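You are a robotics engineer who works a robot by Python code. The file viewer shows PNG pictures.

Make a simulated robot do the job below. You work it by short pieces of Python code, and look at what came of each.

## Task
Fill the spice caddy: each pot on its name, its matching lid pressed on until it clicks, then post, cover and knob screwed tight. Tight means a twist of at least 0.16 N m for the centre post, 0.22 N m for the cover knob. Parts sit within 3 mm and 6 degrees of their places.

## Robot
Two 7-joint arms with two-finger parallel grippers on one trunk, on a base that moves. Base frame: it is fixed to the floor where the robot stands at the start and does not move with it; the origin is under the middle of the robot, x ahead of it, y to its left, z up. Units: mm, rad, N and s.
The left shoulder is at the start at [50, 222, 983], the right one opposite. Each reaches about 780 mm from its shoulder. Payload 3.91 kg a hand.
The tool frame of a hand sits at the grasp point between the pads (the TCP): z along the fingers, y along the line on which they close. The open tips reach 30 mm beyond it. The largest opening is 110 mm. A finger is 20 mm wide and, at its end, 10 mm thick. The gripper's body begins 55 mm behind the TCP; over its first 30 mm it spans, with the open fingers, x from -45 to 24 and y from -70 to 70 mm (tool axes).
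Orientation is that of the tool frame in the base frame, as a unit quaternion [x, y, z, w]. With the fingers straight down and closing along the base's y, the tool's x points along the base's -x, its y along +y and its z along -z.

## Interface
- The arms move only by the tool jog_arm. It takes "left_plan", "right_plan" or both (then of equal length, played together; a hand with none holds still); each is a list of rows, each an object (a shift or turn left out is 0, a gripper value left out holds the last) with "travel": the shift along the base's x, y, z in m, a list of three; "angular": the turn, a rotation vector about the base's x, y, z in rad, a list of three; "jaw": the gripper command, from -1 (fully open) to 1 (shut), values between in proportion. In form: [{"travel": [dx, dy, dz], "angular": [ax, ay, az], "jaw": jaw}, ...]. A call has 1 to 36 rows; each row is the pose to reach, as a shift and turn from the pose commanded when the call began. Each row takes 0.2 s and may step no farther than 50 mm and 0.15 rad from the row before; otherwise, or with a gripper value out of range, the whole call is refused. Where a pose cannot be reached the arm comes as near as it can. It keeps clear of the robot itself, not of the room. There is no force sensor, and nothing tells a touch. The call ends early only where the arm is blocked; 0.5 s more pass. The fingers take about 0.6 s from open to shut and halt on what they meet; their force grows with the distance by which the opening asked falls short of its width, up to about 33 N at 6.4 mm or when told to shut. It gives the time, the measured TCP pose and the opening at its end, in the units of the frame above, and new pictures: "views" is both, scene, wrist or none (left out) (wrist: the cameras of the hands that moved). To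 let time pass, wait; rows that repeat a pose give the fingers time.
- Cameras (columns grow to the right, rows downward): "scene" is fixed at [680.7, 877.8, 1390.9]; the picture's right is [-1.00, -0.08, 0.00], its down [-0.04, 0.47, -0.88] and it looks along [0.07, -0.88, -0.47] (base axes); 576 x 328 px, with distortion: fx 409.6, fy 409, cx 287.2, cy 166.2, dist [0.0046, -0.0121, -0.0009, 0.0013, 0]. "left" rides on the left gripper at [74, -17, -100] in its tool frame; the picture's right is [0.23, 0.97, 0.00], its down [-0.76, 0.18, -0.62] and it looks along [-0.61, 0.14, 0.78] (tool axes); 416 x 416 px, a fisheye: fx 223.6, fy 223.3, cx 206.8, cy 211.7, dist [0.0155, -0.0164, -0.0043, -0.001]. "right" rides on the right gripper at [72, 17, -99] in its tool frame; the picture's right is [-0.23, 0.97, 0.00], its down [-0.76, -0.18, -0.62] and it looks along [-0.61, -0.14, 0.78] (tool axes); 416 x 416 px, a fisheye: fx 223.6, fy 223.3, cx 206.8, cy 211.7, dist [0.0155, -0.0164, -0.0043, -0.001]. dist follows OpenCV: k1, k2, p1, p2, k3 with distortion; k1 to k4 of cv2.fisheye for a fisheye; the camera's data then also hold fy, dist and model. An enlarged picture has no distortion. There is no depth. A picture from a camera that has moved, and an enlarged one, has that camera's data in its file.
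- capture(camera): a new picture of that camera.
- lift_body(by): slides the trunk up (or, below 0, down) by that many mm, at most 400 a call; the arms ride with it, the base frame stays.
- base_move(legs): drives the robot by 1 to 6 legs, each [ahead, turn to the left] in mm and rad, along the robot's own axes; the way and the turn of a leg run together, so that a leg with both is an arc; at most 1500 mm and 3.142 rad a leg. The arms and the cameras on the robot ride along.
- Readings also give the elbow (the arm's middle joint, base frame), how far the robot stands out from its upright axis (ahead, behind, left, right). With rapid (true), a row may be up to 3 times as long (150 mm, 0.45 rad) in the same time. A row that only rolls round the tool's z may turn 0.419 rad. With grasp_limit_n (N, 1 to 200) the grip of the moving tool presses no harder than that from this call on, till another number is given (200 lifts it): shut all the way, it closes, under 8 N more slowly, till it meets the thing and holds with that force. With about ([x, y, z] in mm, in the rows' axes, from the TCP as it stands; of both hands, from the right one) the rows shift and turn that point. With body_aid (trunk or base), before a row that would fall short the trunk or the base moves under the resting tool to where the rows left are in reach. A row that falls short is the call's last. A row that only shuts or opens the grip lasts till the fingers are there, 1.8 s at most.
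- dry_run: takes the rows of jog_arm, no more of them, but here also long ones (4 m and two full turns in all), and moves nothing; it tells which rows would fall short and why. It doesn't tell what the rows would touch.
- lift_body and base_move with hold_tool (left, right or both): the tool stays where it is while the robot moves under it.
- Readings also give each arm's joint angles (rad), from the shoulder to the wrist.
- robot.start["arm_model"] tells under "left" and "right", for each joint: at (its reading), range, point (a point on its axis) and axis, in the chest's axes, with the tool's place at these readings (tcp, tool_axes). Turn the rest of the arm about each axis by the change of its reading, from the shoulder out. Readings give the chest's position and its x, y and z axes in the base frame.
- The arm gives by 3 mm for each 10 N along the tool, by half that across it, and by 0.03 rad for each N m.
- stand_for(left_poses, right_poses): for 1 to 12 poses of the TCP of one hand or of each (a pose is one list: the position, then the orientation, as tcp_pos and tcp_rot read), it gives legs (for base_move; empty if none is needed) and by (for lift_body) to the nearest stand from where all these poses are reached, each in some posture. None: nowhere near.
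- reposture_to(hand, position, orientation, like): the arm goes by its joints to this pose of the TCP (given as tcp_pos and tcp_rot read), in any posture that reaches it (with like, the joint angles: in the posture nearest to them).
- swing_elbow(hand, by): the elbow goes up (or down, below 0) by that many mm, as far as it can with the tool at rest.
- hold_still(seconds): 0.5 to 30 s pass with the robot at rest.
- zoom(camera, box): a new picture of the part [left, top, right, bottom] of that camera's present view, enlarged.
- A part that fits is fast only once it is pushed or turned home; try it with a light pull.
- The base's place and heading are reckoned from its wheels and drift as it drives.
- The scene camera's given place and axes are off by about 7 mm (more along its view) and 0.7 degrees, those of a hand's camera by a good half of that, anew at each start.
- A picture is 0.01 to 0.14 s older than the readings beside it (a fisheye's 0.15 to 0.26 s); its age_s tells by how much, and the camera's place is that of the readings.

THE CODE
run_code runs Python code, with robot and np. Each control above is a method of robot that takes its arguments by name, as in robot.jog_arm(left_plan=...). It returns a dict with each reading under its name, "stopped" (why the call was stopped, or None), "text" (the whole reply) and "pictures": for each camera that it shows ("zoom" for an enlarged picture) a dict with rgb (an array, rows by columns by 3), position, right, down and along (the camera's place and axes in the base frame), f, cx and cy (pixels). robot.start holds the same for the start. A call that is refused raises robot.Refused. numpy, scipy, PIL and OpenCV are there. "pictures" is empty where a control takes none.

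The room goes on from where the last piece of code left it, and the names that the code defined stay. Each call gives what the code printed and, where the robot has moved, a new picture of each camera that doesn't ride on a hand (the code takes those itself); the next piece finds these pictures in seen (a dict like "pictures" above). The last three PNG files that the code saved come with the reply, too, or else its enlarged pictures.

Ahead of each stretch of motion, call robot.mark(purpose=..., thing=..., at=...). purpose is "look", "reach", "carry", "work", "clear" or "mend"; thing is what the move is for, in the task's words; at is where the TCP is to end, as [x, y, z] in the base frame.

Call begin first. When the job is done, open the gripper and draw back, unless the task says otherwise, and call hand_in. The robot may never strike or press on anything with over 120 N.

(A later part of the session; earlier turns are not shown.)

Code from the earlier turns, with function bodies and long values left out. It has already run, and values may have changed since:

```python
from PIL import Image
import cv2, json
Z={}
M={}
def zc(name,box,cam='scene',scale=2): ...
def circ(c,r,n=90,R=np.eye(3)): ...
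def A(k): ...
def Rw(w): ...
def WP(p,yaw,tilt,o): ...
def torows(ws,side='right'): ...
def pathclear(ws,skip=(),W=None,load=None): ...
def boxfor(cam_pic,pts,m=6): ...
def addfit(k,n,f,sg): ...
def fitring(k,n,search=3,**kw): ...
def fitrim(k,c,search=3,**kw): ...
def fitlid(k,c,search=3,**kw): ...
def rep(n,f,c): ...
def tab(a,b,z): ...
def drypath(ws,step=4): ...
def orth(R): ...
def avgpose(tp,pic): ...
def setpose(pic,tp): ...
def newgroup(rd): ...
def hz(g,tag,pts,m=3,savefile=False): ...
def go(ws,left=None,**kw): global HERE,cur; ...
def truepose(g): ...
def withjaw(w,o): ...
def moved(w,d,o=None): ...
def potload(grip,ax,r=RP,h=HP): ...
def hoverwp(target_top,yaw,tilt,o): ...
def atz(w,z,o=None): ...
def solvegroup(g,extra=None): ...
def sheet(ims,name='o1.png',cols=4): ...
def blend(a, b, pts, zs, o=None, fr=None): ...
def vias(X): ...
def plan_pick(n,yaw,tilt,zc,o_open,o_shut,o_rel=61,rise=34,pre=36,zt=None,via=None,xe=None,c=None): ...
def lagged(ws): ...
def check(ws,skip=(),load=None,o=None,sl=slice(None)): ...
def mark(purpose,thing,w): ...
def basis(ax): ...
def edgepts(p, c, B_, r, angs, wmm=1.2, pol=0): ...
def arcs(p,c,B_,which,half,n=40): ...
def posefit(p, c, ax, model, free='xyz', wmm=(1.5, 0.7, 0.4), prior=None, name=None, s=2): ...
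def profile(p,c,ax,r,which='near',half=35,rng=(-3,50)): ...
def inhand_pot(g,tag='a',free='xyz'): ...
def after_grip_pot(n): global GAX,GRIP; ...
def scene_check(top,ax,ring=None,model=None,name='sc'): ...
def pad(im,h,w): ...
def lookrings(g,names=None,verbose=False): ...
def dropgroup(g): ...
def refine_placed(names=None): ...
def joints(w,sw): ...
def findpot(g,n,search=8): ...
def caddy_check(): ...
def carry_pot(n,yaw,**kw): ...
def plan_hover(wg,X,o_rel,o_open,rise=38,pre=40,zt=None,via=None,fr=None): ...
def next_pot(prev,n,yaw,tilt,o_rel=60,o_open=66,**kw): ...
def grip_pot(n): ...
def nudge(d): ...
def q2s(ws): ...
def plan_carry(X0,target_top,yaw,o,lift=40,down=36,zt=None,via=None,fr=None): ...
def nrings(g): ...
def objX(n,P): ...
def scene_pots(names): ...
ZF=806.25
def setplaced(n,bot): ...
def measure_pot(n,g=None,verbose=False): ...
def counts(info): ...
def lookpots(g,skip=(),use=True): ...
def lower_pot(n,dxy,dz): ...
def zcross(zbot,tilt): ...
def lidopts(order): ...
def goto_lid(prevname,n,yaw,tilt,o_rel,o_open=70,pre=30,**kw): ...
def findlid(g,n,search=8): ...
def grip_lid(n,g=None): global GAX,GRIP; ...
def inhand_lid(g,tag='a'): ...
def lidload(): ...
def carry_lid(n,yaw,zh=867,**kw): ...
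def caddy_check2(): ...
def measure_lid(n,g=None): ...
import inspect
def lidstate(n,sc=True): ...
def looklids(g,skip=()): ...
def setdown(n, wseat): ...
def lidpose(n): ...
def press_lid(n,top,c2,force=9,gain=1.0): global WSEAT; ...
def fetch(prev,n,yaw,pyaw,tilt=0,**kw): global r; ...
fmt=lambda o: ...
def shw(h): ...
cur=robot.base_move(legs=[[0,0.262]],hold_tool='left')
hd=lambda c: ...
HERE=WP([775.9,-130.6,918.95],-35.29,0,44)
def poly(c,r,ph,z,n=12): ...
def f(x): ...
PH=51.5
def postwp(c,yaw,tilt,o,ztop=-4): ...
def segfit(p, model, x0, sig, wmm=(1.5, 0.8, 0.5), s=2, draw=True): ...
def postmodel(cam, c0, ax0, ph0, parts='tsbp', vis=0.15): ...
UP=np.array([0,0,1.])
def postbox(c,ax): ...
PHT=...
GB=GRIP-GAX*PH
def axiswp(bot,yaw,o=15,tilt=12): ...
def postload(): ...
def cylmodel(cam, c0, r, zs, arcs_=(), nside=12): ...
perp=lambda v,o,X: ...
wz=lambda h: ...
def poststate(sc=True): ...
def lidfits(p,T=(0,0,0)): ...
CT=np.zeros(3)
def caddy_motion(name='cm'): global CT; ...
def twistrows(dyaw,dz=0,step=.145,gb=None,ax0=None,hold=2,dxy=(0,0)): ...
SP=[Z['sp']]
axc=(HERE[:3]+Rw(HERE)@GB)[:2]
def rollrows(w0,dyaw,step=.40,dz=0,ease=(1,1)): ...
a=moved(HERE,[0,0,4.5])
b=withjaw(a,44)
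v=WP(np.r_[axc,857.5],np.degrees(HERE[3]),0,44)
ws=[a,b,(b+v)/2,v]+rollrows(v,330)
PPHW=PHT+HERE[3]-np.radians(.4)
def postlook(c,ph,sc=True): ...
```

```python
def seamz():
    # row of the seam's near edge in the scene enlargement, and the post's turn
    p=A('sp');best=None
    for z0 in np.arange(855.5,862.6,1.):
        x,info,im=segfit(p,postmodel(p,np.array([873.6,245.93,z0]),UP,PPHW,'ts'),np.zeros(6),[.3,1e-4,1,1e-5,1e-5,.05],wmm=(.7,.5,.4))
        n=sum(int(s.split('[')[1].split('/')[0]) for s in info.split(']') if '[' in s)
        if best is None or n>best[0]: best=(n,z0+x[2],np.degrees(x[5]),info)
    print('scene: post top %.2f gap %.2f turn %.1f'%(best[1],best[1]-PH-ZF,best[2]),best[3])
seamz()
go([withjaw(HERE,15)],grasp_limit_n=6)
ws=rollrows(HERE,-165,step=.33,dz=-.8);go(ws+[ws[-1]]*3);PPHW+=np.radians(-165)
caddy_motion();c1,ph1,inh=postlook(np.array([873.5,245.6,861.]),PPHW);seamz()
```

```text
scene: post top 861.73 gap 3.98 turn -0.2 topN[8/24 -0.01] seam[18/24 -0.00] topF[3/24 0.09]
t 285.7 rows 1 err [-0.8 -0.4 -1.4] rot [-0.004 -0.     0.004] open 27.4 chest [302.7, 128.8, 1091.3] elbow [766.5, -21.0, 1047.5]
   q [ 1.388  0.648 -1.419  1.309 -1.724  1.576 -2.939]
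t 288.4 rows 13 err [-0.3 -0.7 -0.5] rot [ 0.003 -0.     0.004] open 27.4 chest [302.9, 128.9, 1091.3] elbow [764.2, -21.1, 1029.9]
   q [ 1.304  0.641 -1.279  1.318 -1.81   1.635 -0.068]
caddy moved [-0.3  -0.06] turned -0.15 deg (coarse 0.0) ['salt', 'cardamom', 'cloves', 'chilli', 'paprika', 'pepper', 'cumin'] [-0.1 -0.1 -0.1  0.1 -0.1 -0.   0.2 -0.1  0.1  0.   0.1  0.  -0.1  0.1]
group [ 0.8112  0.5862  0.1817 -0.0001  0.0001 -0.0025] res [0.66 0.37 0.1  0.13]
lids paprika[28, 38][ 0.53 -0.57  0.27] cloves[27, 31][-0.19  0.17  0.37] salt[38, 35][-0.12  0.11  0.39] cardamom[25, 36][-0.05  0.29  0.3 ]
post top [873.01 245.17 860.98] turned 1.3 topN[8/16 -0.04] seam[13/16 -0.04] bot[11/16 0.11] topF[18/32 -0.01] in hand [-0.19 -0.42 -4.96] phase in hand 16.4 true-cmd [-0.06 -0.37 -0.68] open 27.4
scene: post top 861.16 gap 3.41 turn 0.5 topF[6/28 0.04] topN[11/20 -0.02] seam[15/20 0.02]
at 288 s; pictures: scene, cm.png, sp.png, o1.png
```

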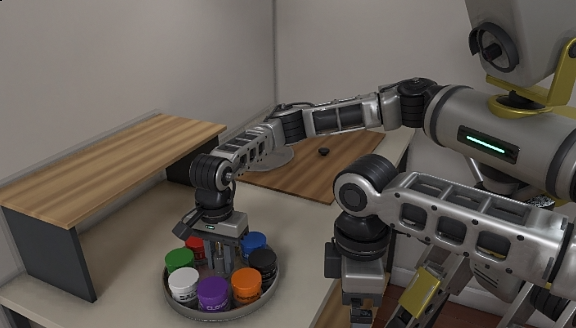

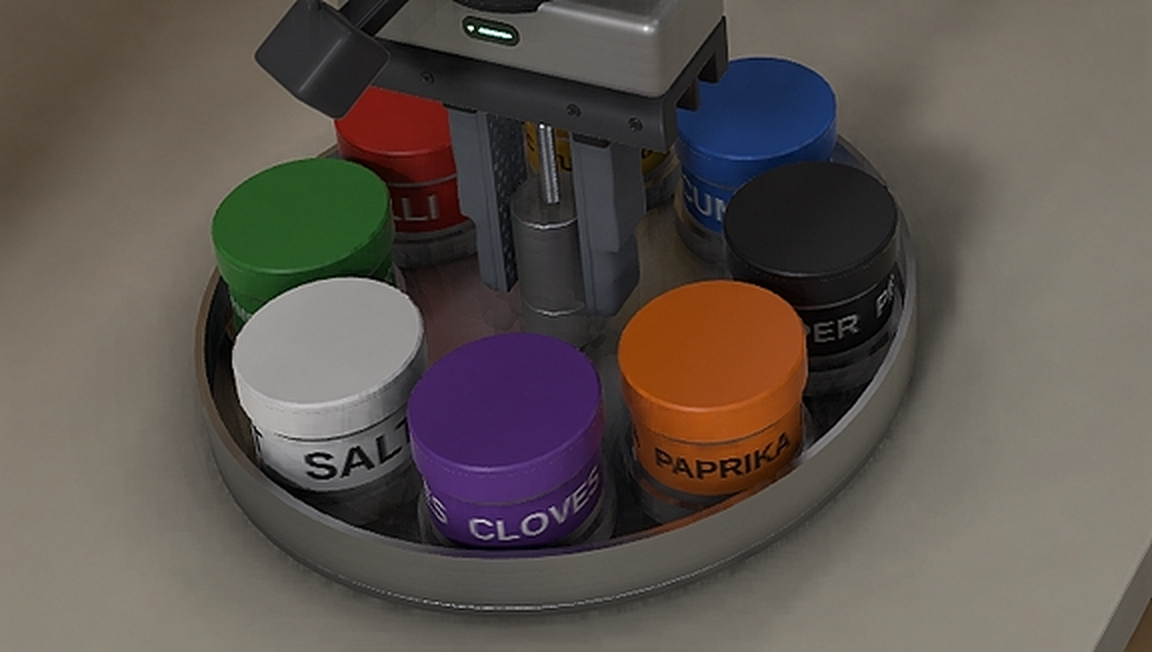

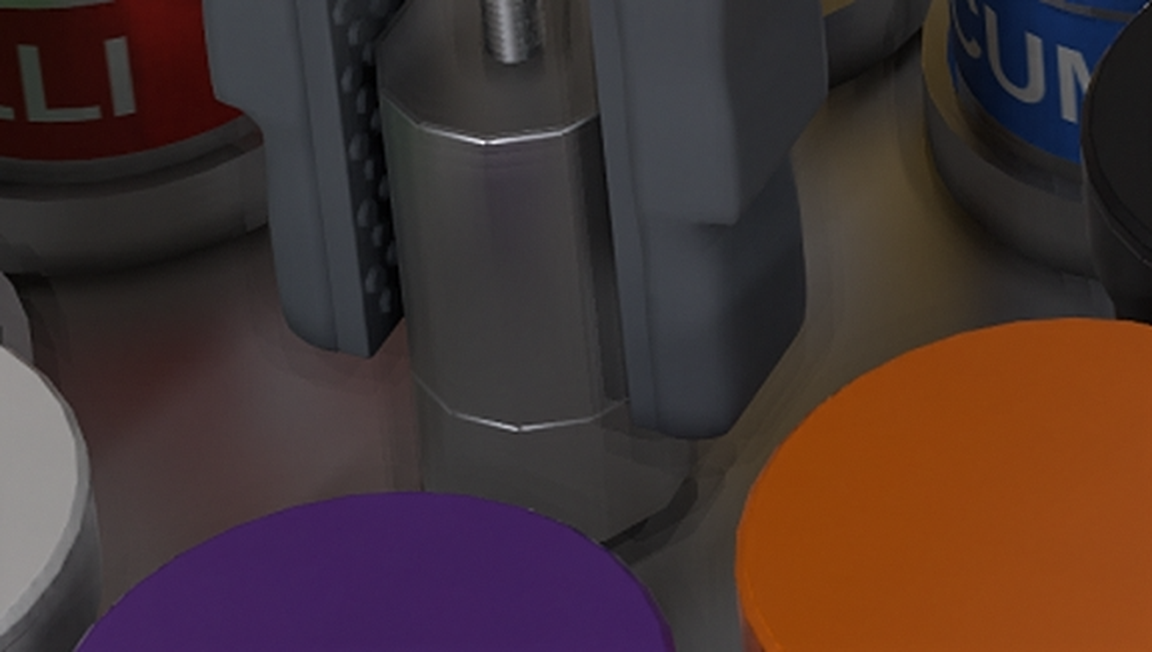

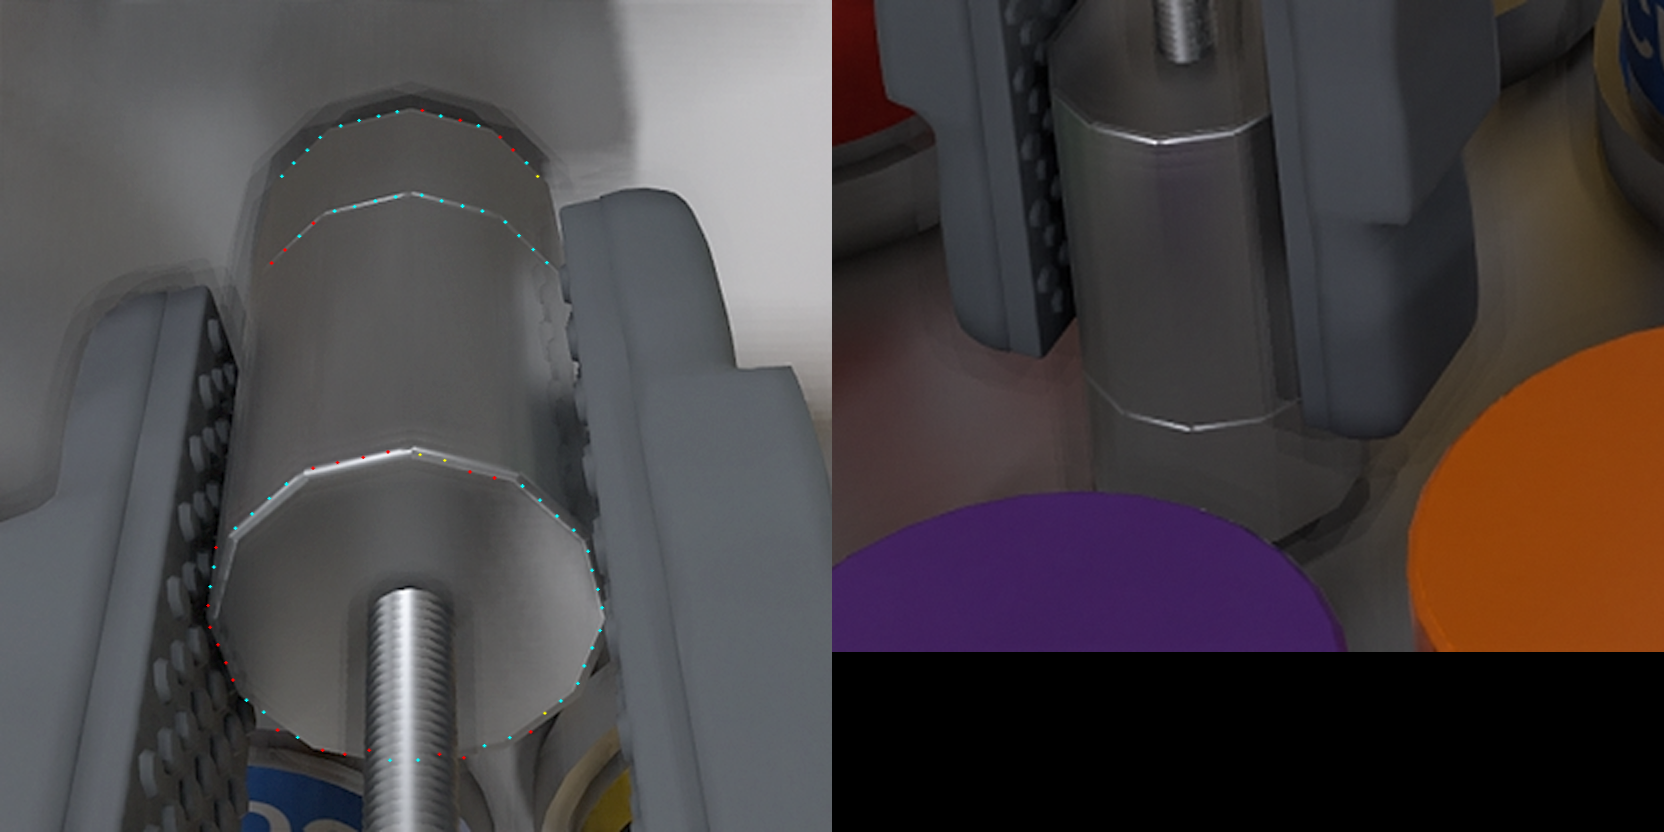

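```python
def turn(d,step=.38,check_=True):
    global PPHW,c1,inh
    ws=rollrows(HERE,d,step=step,dz=1.25*d/360);go(ws+[ws[-1]]*3);PPHW+=np.radians(d)
    caddy_motion();c1,ph1,inh=postlook(np.array([873.5,245.6,c1[2]+1.25*d/360]),PPHW);seamz()
def rewind(d=330,o=42,oc=15,**kw):
    b=withjaw(HERE,o);go([b]);ws=rollrows(b,d,step=.41);go(ws);go([withjaw(HERE,oc)],**kw)
turn(-165)
```

```text
t 290.9 rows 12 err [-0.3 -0.3 -0.4] rot [-0.001 -0.004  0.001] open 27.5 chest [302.9, 128.9, 1091.3] elbow [755.0, -15.8, 1004.0]
   q [ 1.182  0.595 -1.068  1.314 -1.958  1.744  2.779]
caddy moved [-0.3  -0.06] turned -0.16 deg (coarse 0.0) ['salt', 'cardamom', 'cloves', 'chilli', 'paprika', 'pepper', 'cumin'] [-0.1 -0.1 -0.   0.1 -0.1 -0.   0.1 -0.   0.   0.1  0.1  0.  -0.1  0. ]
group [ 0.5478  0.2502  0.037  -0.0005  0.0014 -0.0002] res [0.1  0.5  0.29 0.07 0.75]
lids turmeric[33, 34][-0.07  0.04 -0.19] chilli[25, 39][-0.09 -0.44 -0.23] pepper[33, 34][ 0.35 -0.45  0.18] cumin[34, 32][0.06 0.03 0.22] cardamom[33, 33][0.29 0.75 0.25]
post top [873.76 245.28 861.18] turned 2.7 topN[6/16 -0.21] seam[13/16 -0.07] bot[10/16 0.11] topF[20/32 -0.01] in hand [ 0.6  -0.01 -5.93] phase in hand 17.7 true-cmd [ 0.23  0.23 -0.87] open 27.5
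scene: post top 860.56 gap 2.81 turn 2.1 topF[6/24 0.02] topN[5/24 0.14] seam[19/24 -0.02]
at 291 s; pictures: scene, cm.png, sp.png, o1.png
```

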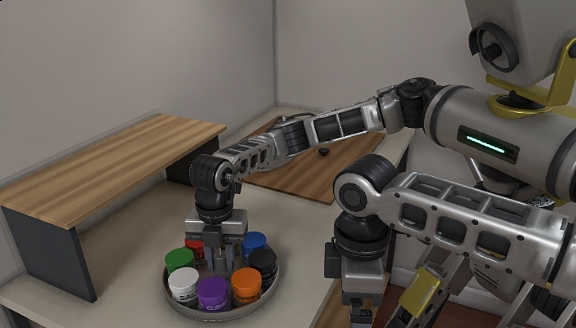

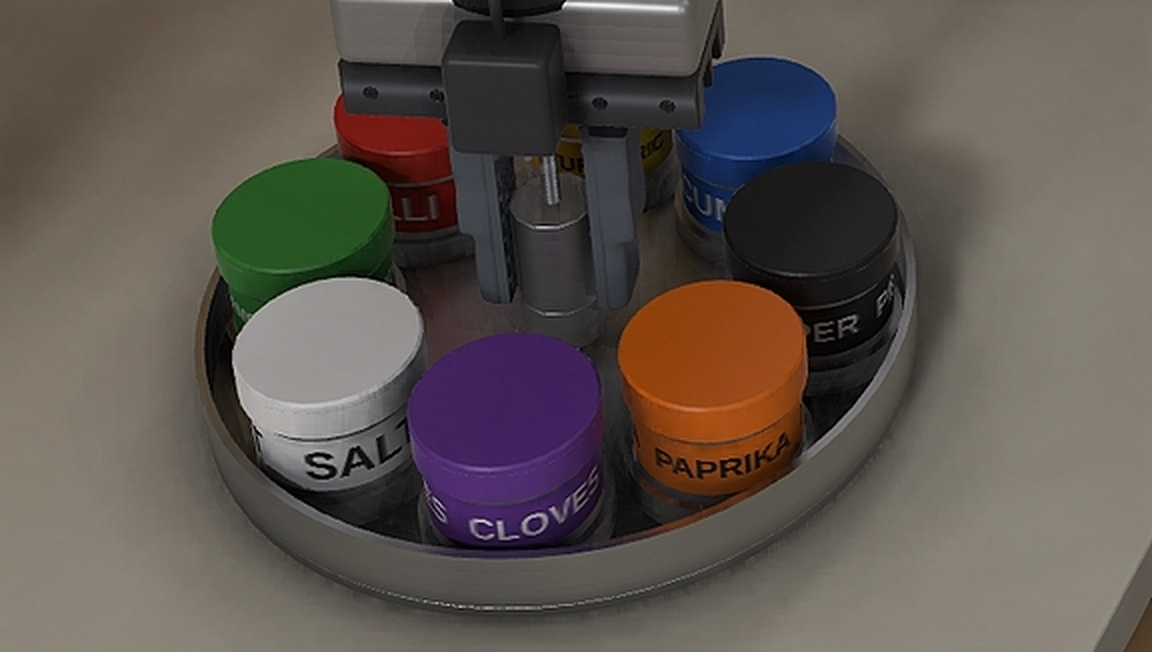

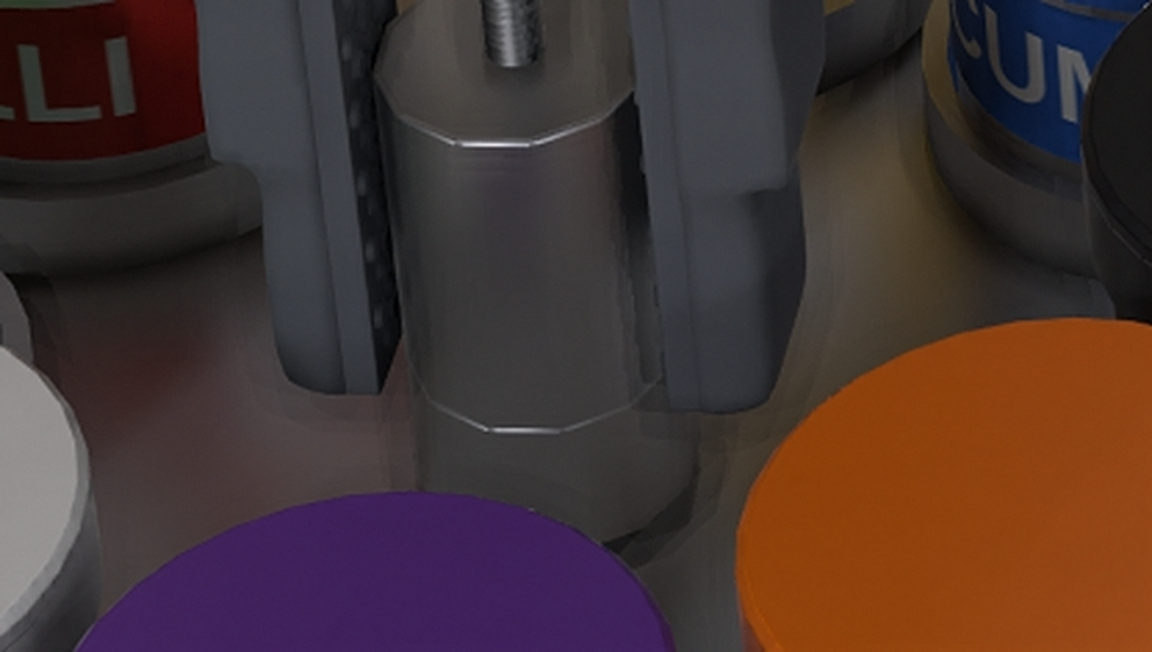

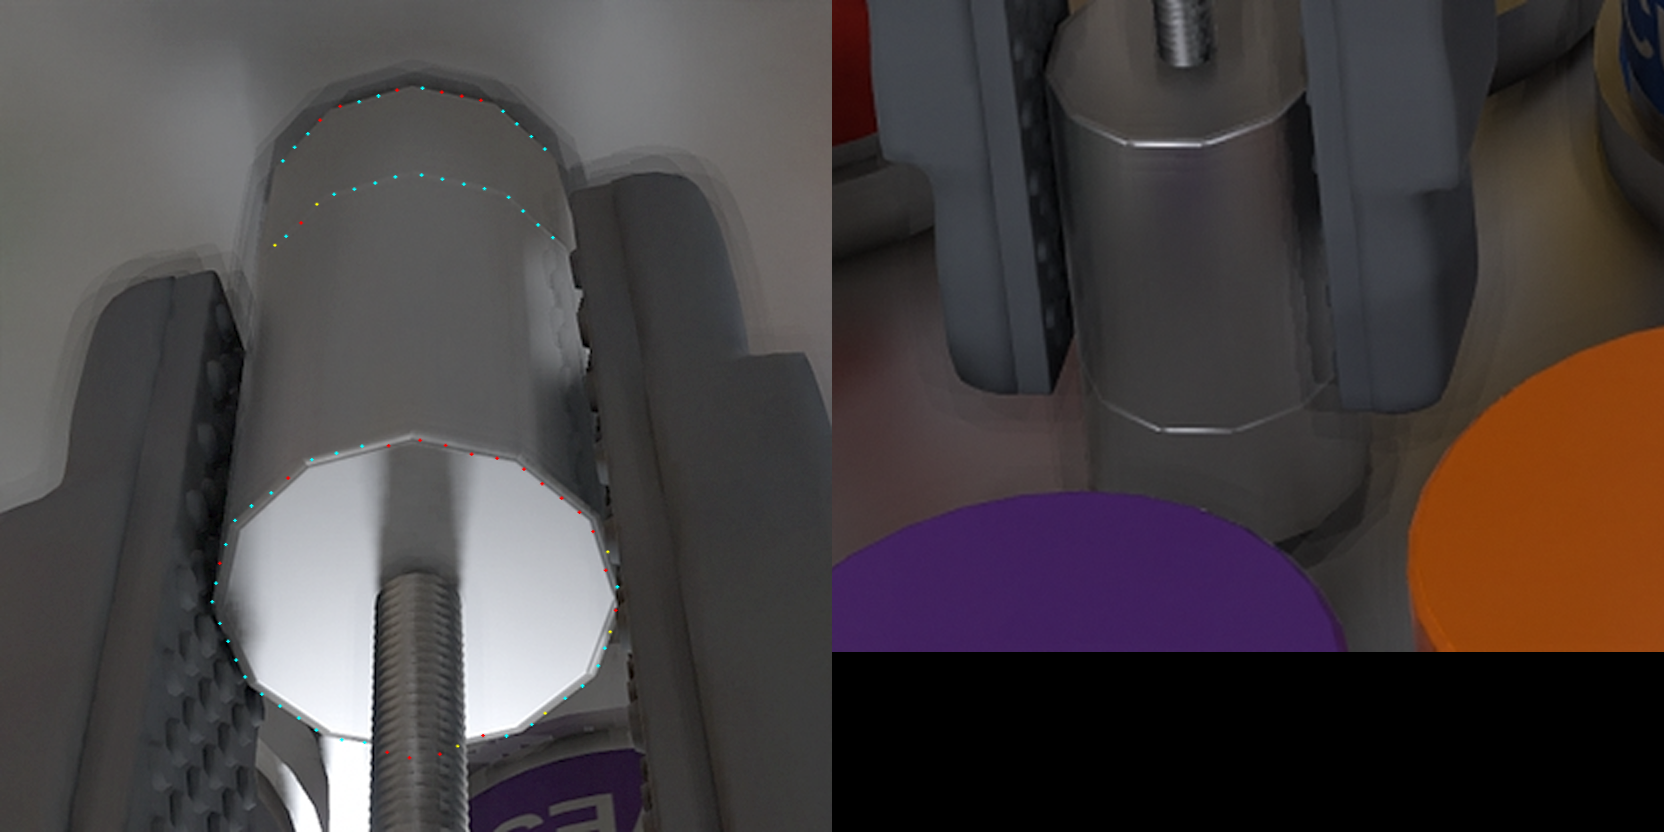

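```python
PPHW+=np.radians(2.2)
def ok_(): return abs(np.degrees(CT[2]))<1.5 and abs((np.degrees(LAST[1]-PPHW)+15)%30-15)<5
src=inspect.getsource(turn).replace("global PPHW,c1,inh","global PPHW,c1,inh,LAST").replace(";seamz()",";seamz();LAST=(c1,ph1)");exec(src)
rewind();turn(-165)
if ok_(): turn(-165)
```

```text
t 291.6 rows 1 err [-0.1 -0.  -2.3] rot [-0.003 -0.     0.003] open 42.4 chest [302.6, 128.9, 1091.3] elbow [755.9, -12.6, 1002.9]
   q [ 1.18   0.597 -1.068  1.319 -1.955  1.744  2.779]
t 295.3 rows 16 err [ 0.2 -1.3 -1.2] rot [ 0.002 -0.003  0.009] open 42.4 chest [302.7, 128.9, 1091.3] elbow [766.0, -23.2, 1046.1]
   q [ 1.386  0.656 -1.422  1.319 -1.723  1.566 -2.941]
t 297.1 rows 1 err [ 0.4 -1.3 -1.1] rot [ 0.002 -0.003  0.009] open 27.9 chest [302.7, 128.9, 1091.3] elbow [766.0, -23.2, 1046.1]
   q [ 1.386  0.656 -1.422  1.319 -1.723  1.566 -2.941]
t 299.6 rows 12 err [ 0.6 -0.3 -1.8] rot [-0.001  0.002  0.001] open 27.9 chest [302.9, 129.0, 1091.3] elbow [762.2, -18.9, 1030.3]
   q [ 1.306  0.635 -1.285  1.311 -1.81   1.635 -0.066]
caddy moved [-0.31 -0.06] turned -0.16 deg (coarse 0.0) ['salt', 'cardamom', 'cloves', 'chilli', 'paprika', 'pepper', 'cumin'] [-0.  -0.1 -0.1  0.1 -0.1 -0.1  0.2 -0.   0.1  0.   0.1  0.  -0.1  0. ]
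group [-0.1123  0.8149  0.3988 -0.      0.0001 -0.0015] res [0.57 0.28 0.08 0.05]
lids paprika[30, 35][ 0.5  -0.48  0.26] cloves[31, 28][-0.08  0.18  0.32] salt[37, 37][-0.07  0.11  0.29] cardamom[28, 39][-0.08  0.23  0.3 ]
post top [873.03 245.27 860.02] turned 0.8 topN[8/16 -0.01] seam[13/16 -0.06] bot[13/16 0.11] topF[18/32 -0.06] in hand [-0.63 -0.39 -5.2 ] phase in hand 18.2 true-cmd [ 0.05  0.13 -0.74] open 27.9
scene: post top 860.04 gap 2.29 turn -0.2 topN[11/20 -0.01] seam[14/20 -0.01] topF[8/28 0.02]
t 302.1 rows 12 err [-0.3 -0.4 -1.6] rot [-0.     0.003  0.006] open 27.9 chest [303.2, 129.2, 1093.2] elbow [750.6, -17.6, 999.3]
   q [ 1.161  0.59  -1.04   1.314 -1.977  1.751  2.765]
caddy moved [-0.29 -0.08] turned -0.14 deg (coarse 0.0) ['salt', 'cardamom', 'cloves', 'chilli', 'paprika', 'pepper', 'cumin'] [-0.1 -0.2 -0.   0.1 -0.1 -0.   0.1 -0.   0.1  0.   0.1  0.  -0.1  0.1]
group [ 0.7008 -0.2914  0.7391 -0.0006  0.0009  0.0005] res [0.09 0.61 0.23 0.11 0.59]
lids turmeric[35, 25][ 0.03  0.01 -0.45] chilli[17, 38][-0.22 -0.52 -0.27] pepper[31, 38][ 0.54 -0.46  0.46] cumin[35, 28][0.08 0.04 0.31] cardamom[30, 30][ 0.45  0.74 -0.01]
post top [873.99 245.46 859.5 ] turned 1.5 topN[8/16 0.00] seam[13/16 -0.04] bot[6/16 0.18] topF[16/32 -0.14] in hand [-0.54 -0.02 -5.48] phase in hand 18.4 true-cmd [ 0.43 -0.72 -0.96] open 27.9
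scene: post top 859.40 gap 1.65 turn 0.8 topF[6/24 -0.01] topN[8/24 0.10] seam[16/24 -0.04]
at 302 s; pictures: scene, cm.png, sp.png, o1.png
```

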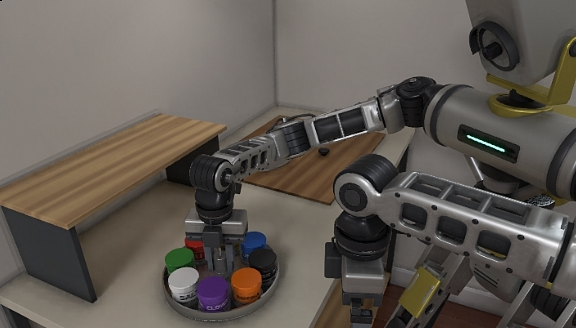

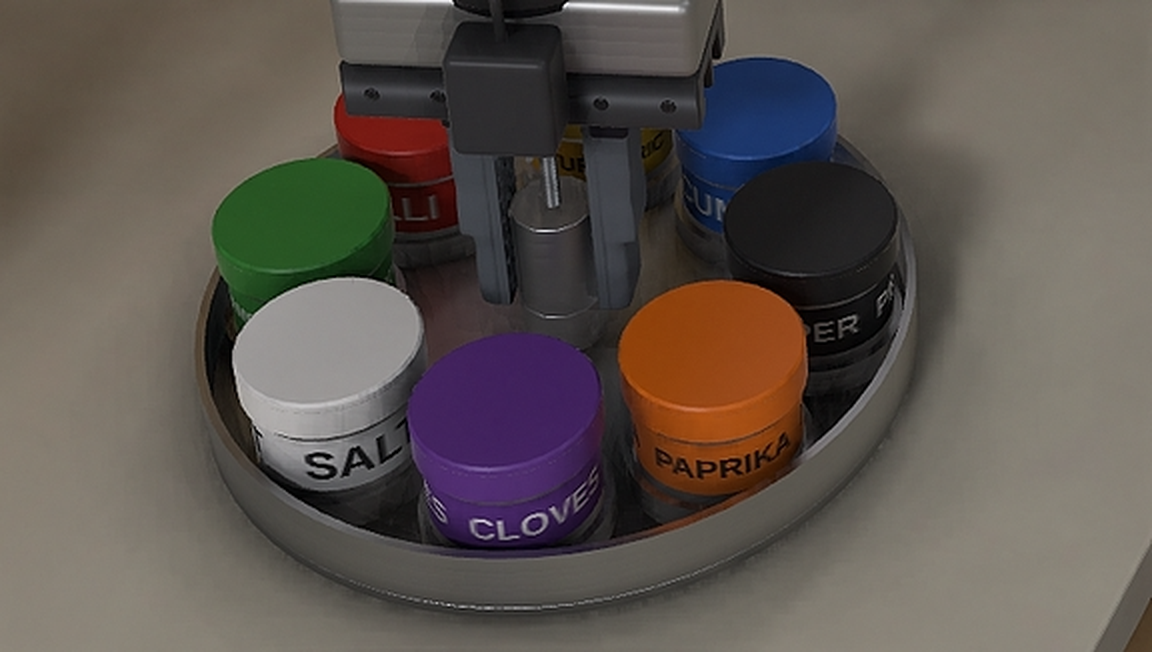

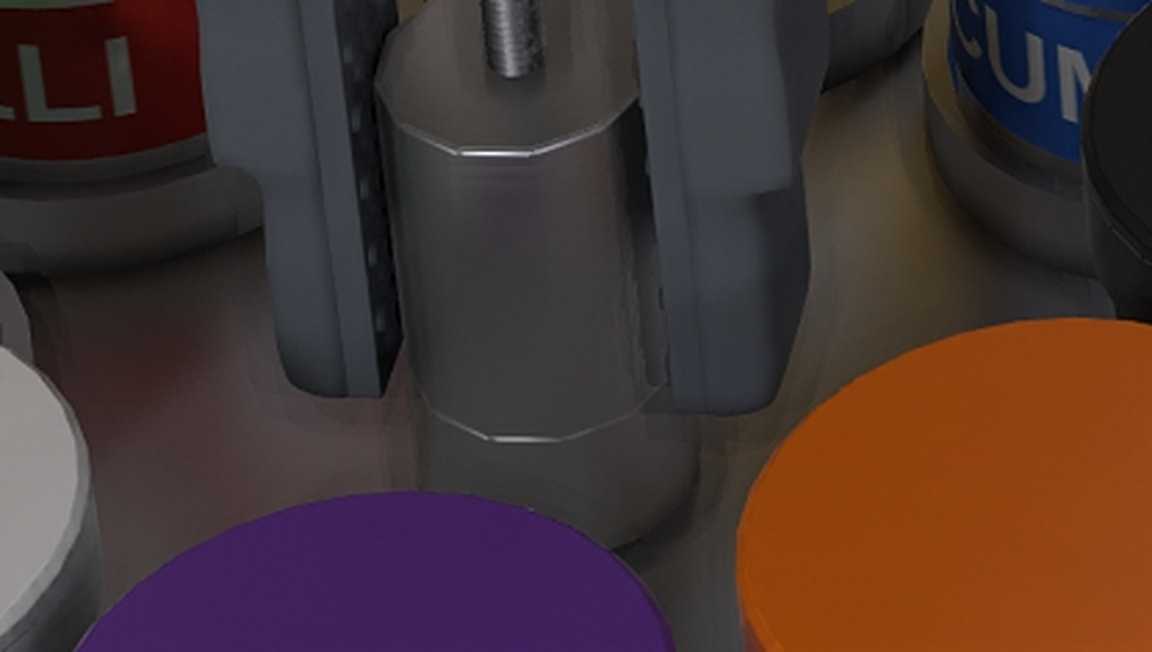

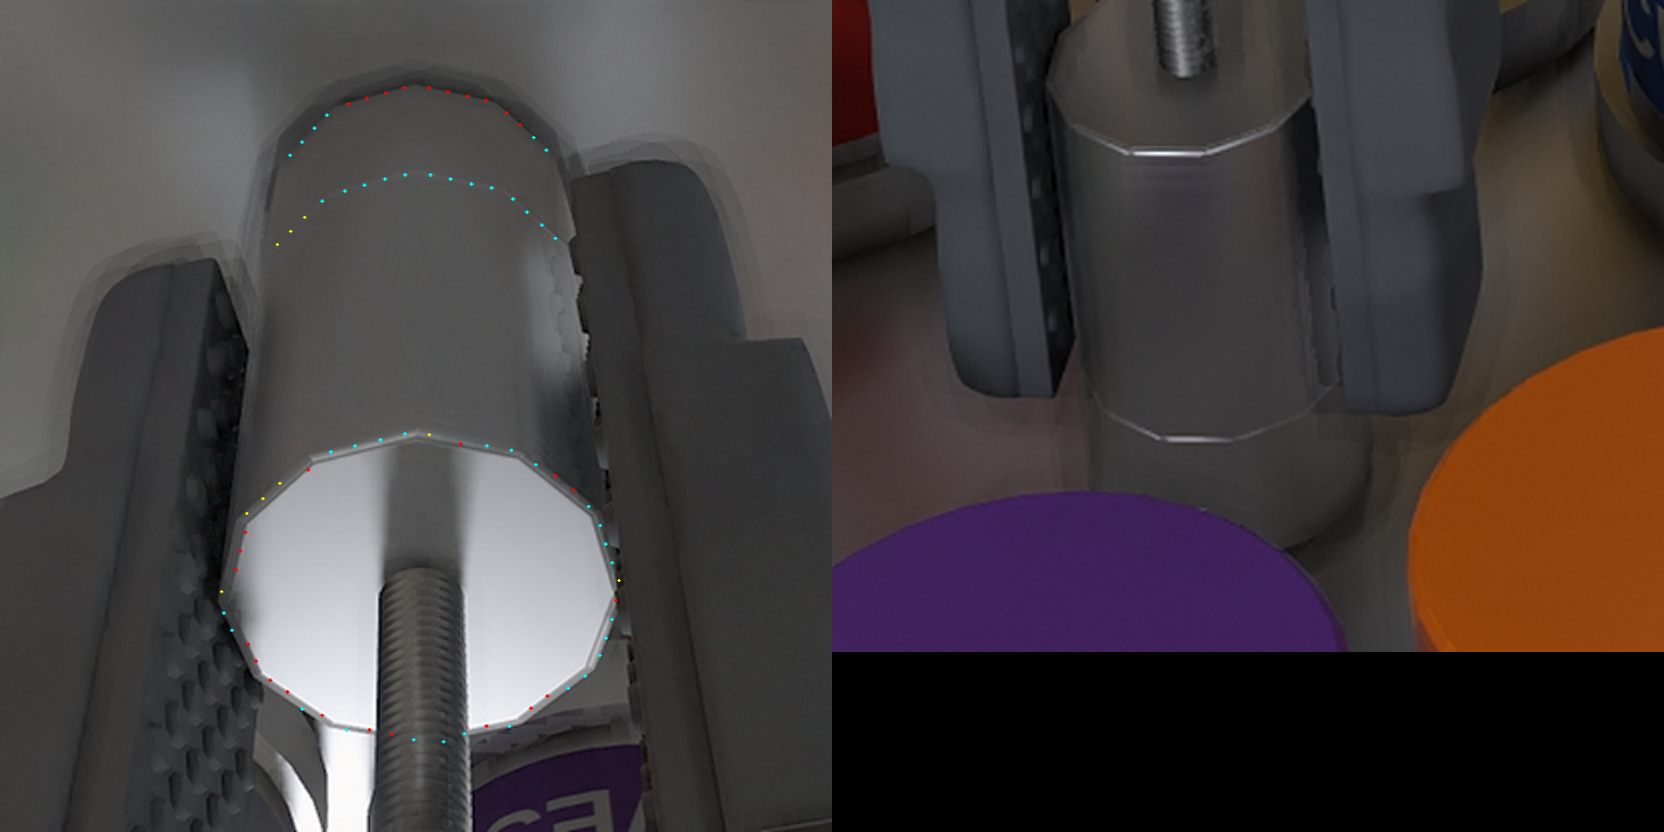

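```python
PPHW+=np.radians(1.)
rewind();turn(-165)
if ok_(): turn(-82)
if ok_(): turn(-83)
```

```text
t 302.7 rows 1 err [-0.2 -0.4 -1.6] rot [-0.     0.003  0.006] open 41.6 chest [303.2, 129.3, 1093.2] elbow [750.6, -17.6, 999.3]
   q [ 1.162  0.59  -1.042  1.314 -1.977  1.751  2.766]
t 306.4 rows 16 err [ 0.5  0.2 -2.6] rot [0.    0.    0.009] open 41.6 chest [303.2, 129.2, 1093.2] elbow [763.8, -20.6, 1045.1]
   q [ 1.379  0.649 -1.419  1.311 -1.728  1.567 -2.946]
t 307.7 rows 1 err [ 1.   0.1 -2.5] rot [-0.002 -0.001  0.004] open 27.9 chest [303.4, 129.3, 1093.2] elbow [763.8, -20.6, 1045.1]
   q [ 1.379  0.649 -1.417  1.311 -1.73   1.566 -2.939]
t 310.2 rows 12 err [ 0.3 -0.6 -1.9] rot [-0.003  0.     0.002] open 27.4 chest [303.1, 129.0, 1093.2] elbow [763.2, -20.1, 1029.0]
   q [ 1.295  0.635 -1.278  1.311 -1.817  1.635 -0.075]
caddy moved [-0.32 -0.08] turned -0.15 deg (coarse 0.0) ['salt', 'cardamom', 'cloves', 'chilli', 'paprika', 'pepper', 'cumin'] [-0.  -0.1 -0.   0.1 -0.1 -0.   0.3 -0.   0.   0.1  0.1 -0.  -0.2  0. ]
group [ 0.1472  0.4048  0.6967 -0.      0.0002 -0.0014] res [0.55 0.35 0.07 0.04]
lids paprika[27, 37][ 0.48 -0.45  0.17] cloves[24, 22][-0.14  0.23  0.27] salt[34, 36][-0.09  0.08  0.28] cardamom[26, 39][-0.04  0.13  0.16]
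post top [872.95 245.15 858.56] turned 0.5 topN[7/16 0.00] seam[15/16 -0.06] bot[15/16 0.07] topF[19/32 -0.01] in hand [ 0.14 -0.4  -4.91] phase in hand 18.7 true-cmd [-0.22 -0.72 -0.76] open 27.4
scene: post top 858.89 gap 1.14 turn -0.7 topN[10/20 0.01] seam[12/20 -0.00] topF[10/28 0.02]
t 312.0 rows 8 err [ 0.1 -0.2 -1.9] rot [-0.    -0.002  0.002] open 27.4 chest [302.9, 129.2, 1093.2] elbow [762.0, -19.7, 1014.5]
   q [ 1.239  0.62  -1.183  1.311 -1.88   1.679  1.347]
caddy moved [-0.29 -0.07] turned -0.15 deg (coarse 0.0) ['salt', 'cardamom', 'cloves', 'paprika', 'pepper', 'cumin'] [-0.  -0.1  0.   0.1 -0.1 -0.1  0.1  0.1  0.1 -0.  -0.1  0. ]
group [ 0.4847  0.3407 -0.1068 -0.001  -0.0002  0.0003] res [0.37 0.41 0.44 0.39 0.16]
lids turmeric[32, 31][-0.25 -0.04 -0.8 ] chilli[31, 24][-0.33 -0.71 -1.19] cloves[32, 14][ 0.09 -0.39  0.1 ] salt[34, 39][-0.03  0.03 -0.63] cardamom[21, 27][ 0.1   0.41 -0.82]
post top [873.33 245.63 857.2 ] turned -0.4 topN[9/16 -0.00] seam[16/16 -0.04] bot[12/16 0.08] topF[20/32 -0.03] in hand [-0.05 -0.33 -4.8 ] phase in hand 17.7 true-cmd [-0.18 -0.33 -1.72] open 27.4
scene: post top 858.71 gap 0.96 turn 0.4 topF[4/28 -0.02] topN[5/20 -0.03] seam[7/20 0.03]
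t 313.6 rows 8 err [-0.7 -0.6 -1.6] rot [-0.003 -0.     0.003] open 27.6 chest [303.2, 129.3, 1093.2] elbow [755.6, -15.6, 1000.3]
   q [ 1.171  0.592 -1.061  1.309 -1.965  1.74   2.773]
caddy moved [-0.29 -0.06] turned -0.15 deg (coarse 0.0) ['salt', 'cardamom', 'cloves', 'chilli', 'paprika', 'pepper', 'cumin'] [-0.  -0.1 -0.   0.1 -0.1 -0.1  0.3 -0.   0.   0.   0.1  0.1 -0.1  0. ]
group [ 0.6241  0.1623  0.0351 -0.0004  0.0012 -0.0002] res [0.1  0.52 0.25 0.05 0.66]
lids turmeric[32, 20][ 0.    0.05 -0.42] chilli[26, 34][-0.   -0.47 -0.31] pepper[29, 36][ 0.43 -0.5   0.32] cumin[39, 32][ 0.07 -0.01  0.36] cardamom[33, 33][0.45 0.83 0.01]
post top [873.94 246.17 857.28] turned -0.1 topN[8/16 -0.03] seam[12/16 -0.02] bot[12/16 0.05] topF[10/32 -0.10] in hand [-0.46 -0.07 -4.38] phase in hand 18.1 true-cmd [ 0.34  0.06 -0.93] open 27.6
scene: post top 858.30 gap 0.55 turn 0.4 topF[6/24 0.01] topN[10/24 0.06] seam[17/24 -0.02]
at 314 s; pictures: scene, cm.png, sp.png, o1.png
```

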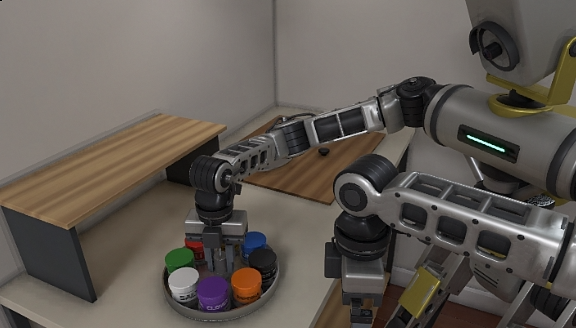

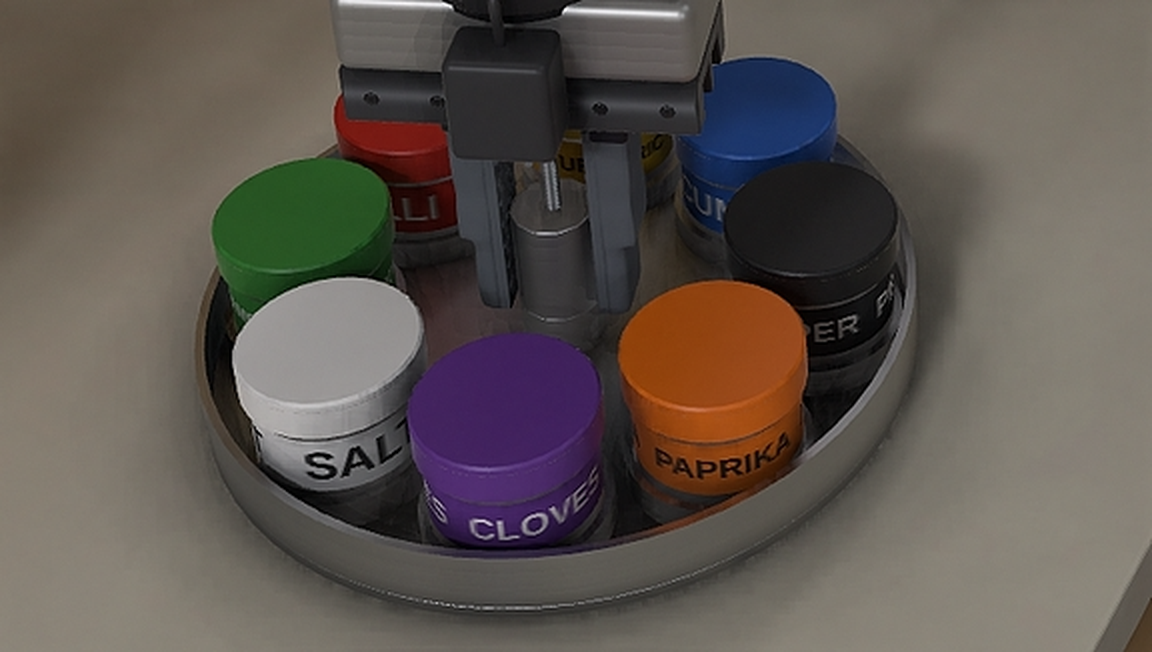

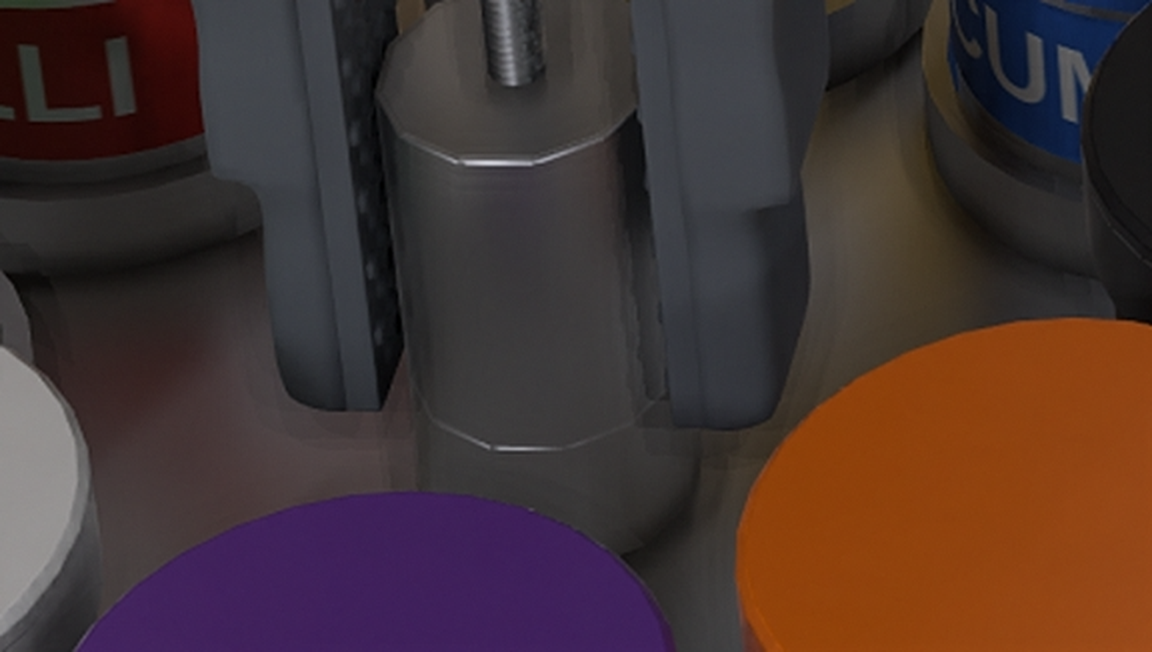

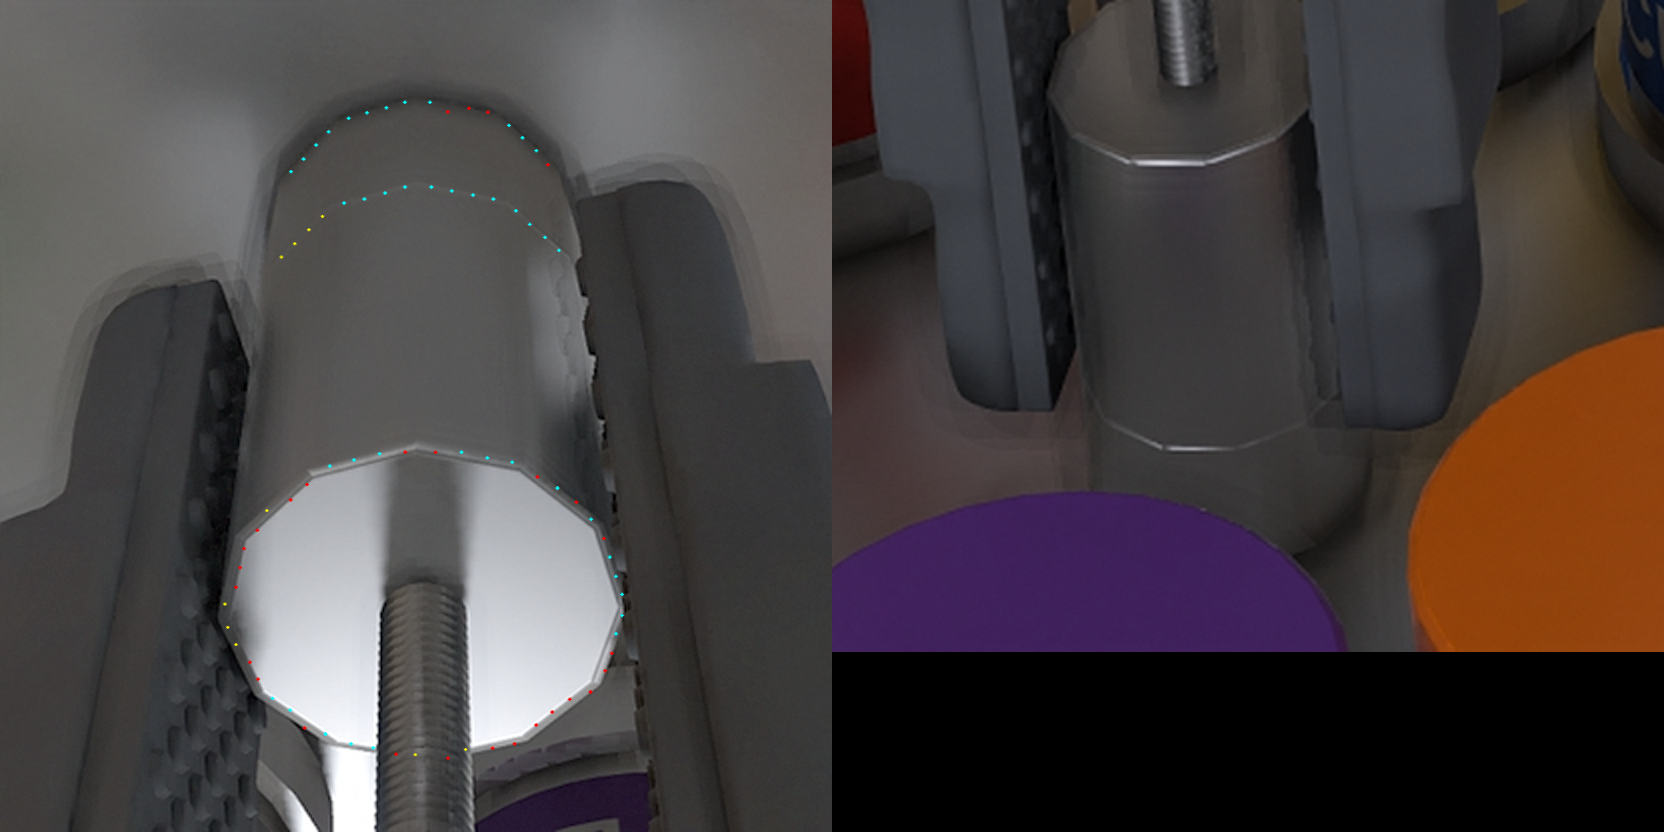

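```python
rewind(303);turn(-75)
for i in range(4):
    if ok_(): turn(-45)
```

```text
t 314.2 rows 1 err [-0.7 -0.6 -1.7] rot [-0.003 -0.     0.003] open 41.6 chest [303.2, 129.3, 1093.2] elbow [755.6, -15.6, 1000.3]
   q [ 1.171  0.592 -1.063  1.309 -1.965  1.74   2.77 ]
t 317.5 rows 14 err [-0.7 -0.3 -2.7] rot [0.    0.    0.011] open 41.6 chest [303.2, 129.3, 1093.2] elbow [764.5, -21.7, 1046.7]
   q [ 1.368  0.649 -1.408  1.316 -1.737  1.567 -2.47 ]
t 319.6 rows 1 err [-0.  -0.3 -2. ] rot [-0.001 -0.002  0.006] open 27.5 chest [303.1, 129.0, 1093.2] elbow [764.9, -22.7, 1046.4]
   q [ 1.37   0.651 -1.408  1.314 -1.738  1.567 -2.47 ]
t 321.3 rows 8 err [ 0.1  0.2 -2. ] rot [-0.003 -0.001  0.003] open 27.5 chest [303.2, 129.3, 1093.2] elbow [760.7, -22.3, 1035.9]
   q [ 1.333  0.642 -1.349  1.311 -1.775  1.599 -1.164]
caddy moved [-0.22 -0.07] turned -0.11 deg (coarse 0.0) ['salt', 'cardamom', 'cloves', 'paprika', 'pepper', 'cumin'] [ 0.  -0.1  0.1  0.1 -0.1 -0.1  0.1  0.  -0.1  0.  -0.  -0. ]
group [-0.5112  0.1062  0.0848  0.0003  0.0001  0.0002] res [0.69 0.08 0.36 0.22 0.13]
lids paprika[37, 20][ 0.53 -0.41 -0.45] pepper[23, 32][-0.11 -0.28 -0.51] cumin[30, 23][-0.34  0.09  0.18] cloves[25, 25][-0.18  0.16  0.06] salt[33, 37][-0.14  0.14  0.19]
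post top [873.23 246.09 859.07] turned -0.1 topF[19/32 0.02] topN[14/16 0.09] seam[6/16 -0.18] bot[11/16 0.02] in hand [ 0.37  0.3  -7.12] phase in hand 15.0 true-cmd [-0.21 -0.02 -1.63] open 27.5
scene: post top 858.05 gap 0.30 turn 0.6 topF[7/28 0.03] topN[2/20 0.32] seam[14/20 -0.00]
t 322.8 rows 7 err [ 0.4  0.2 -1.9] rot [ 0.001 -0.001  0.004] open 28.0 chest [303.4, 129.4, 1093.2] elbow [761.8, -20.6, 1035.6]
   q [ 1.309  0.639 -1.306  1.312 -1.803  1.618 -0.382]
caddy moved [-0.25 -0.07] turned -0.12 deg (coarse 0.0) ['salt', 'cardamom', 'cloves', 'paprika', 'pepper', 'cumin'] [-0.  -0.1  0.   0.1 -0.  -0.   0.1  0.  -0.   0.  -0.  -0. ]
group [-0.2569  0.2095  0.7707  0.0003 -0.0002 -0.0021] res [0.68 0.13 0.29 0.18 0.11]
lids paprika[30, 37][ 0.33 -0.57 -0.21] pepper[25, 28][-0.4  -0.34 -0.24] cloves[37, 28][-0.19  0.18  0.29] salt[20, 32][-0.16  0.18  0.14] cardamom[25, 37][-0.08  0.26  0.25]
post top [873.35 245.27 857.62] turned 9.2 topF[13/32 -0.02] topN[11/16 0.01] seam[9/16 -0.10] bot[4/16 0.14] in hand [-0.31 -0.13 -5.66] phase in hand 24.4 true-cmd [-0.05 -0.03 -1.45] open 28.0
scene: post top 858.14 gap 0.39 turn -4.2 topN[10/24 -0.02] seam[9/24 -0.00] topF[5/24 0.00]
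at 323 s; pictures: scene, cm.png, sp.png, o1.png
```

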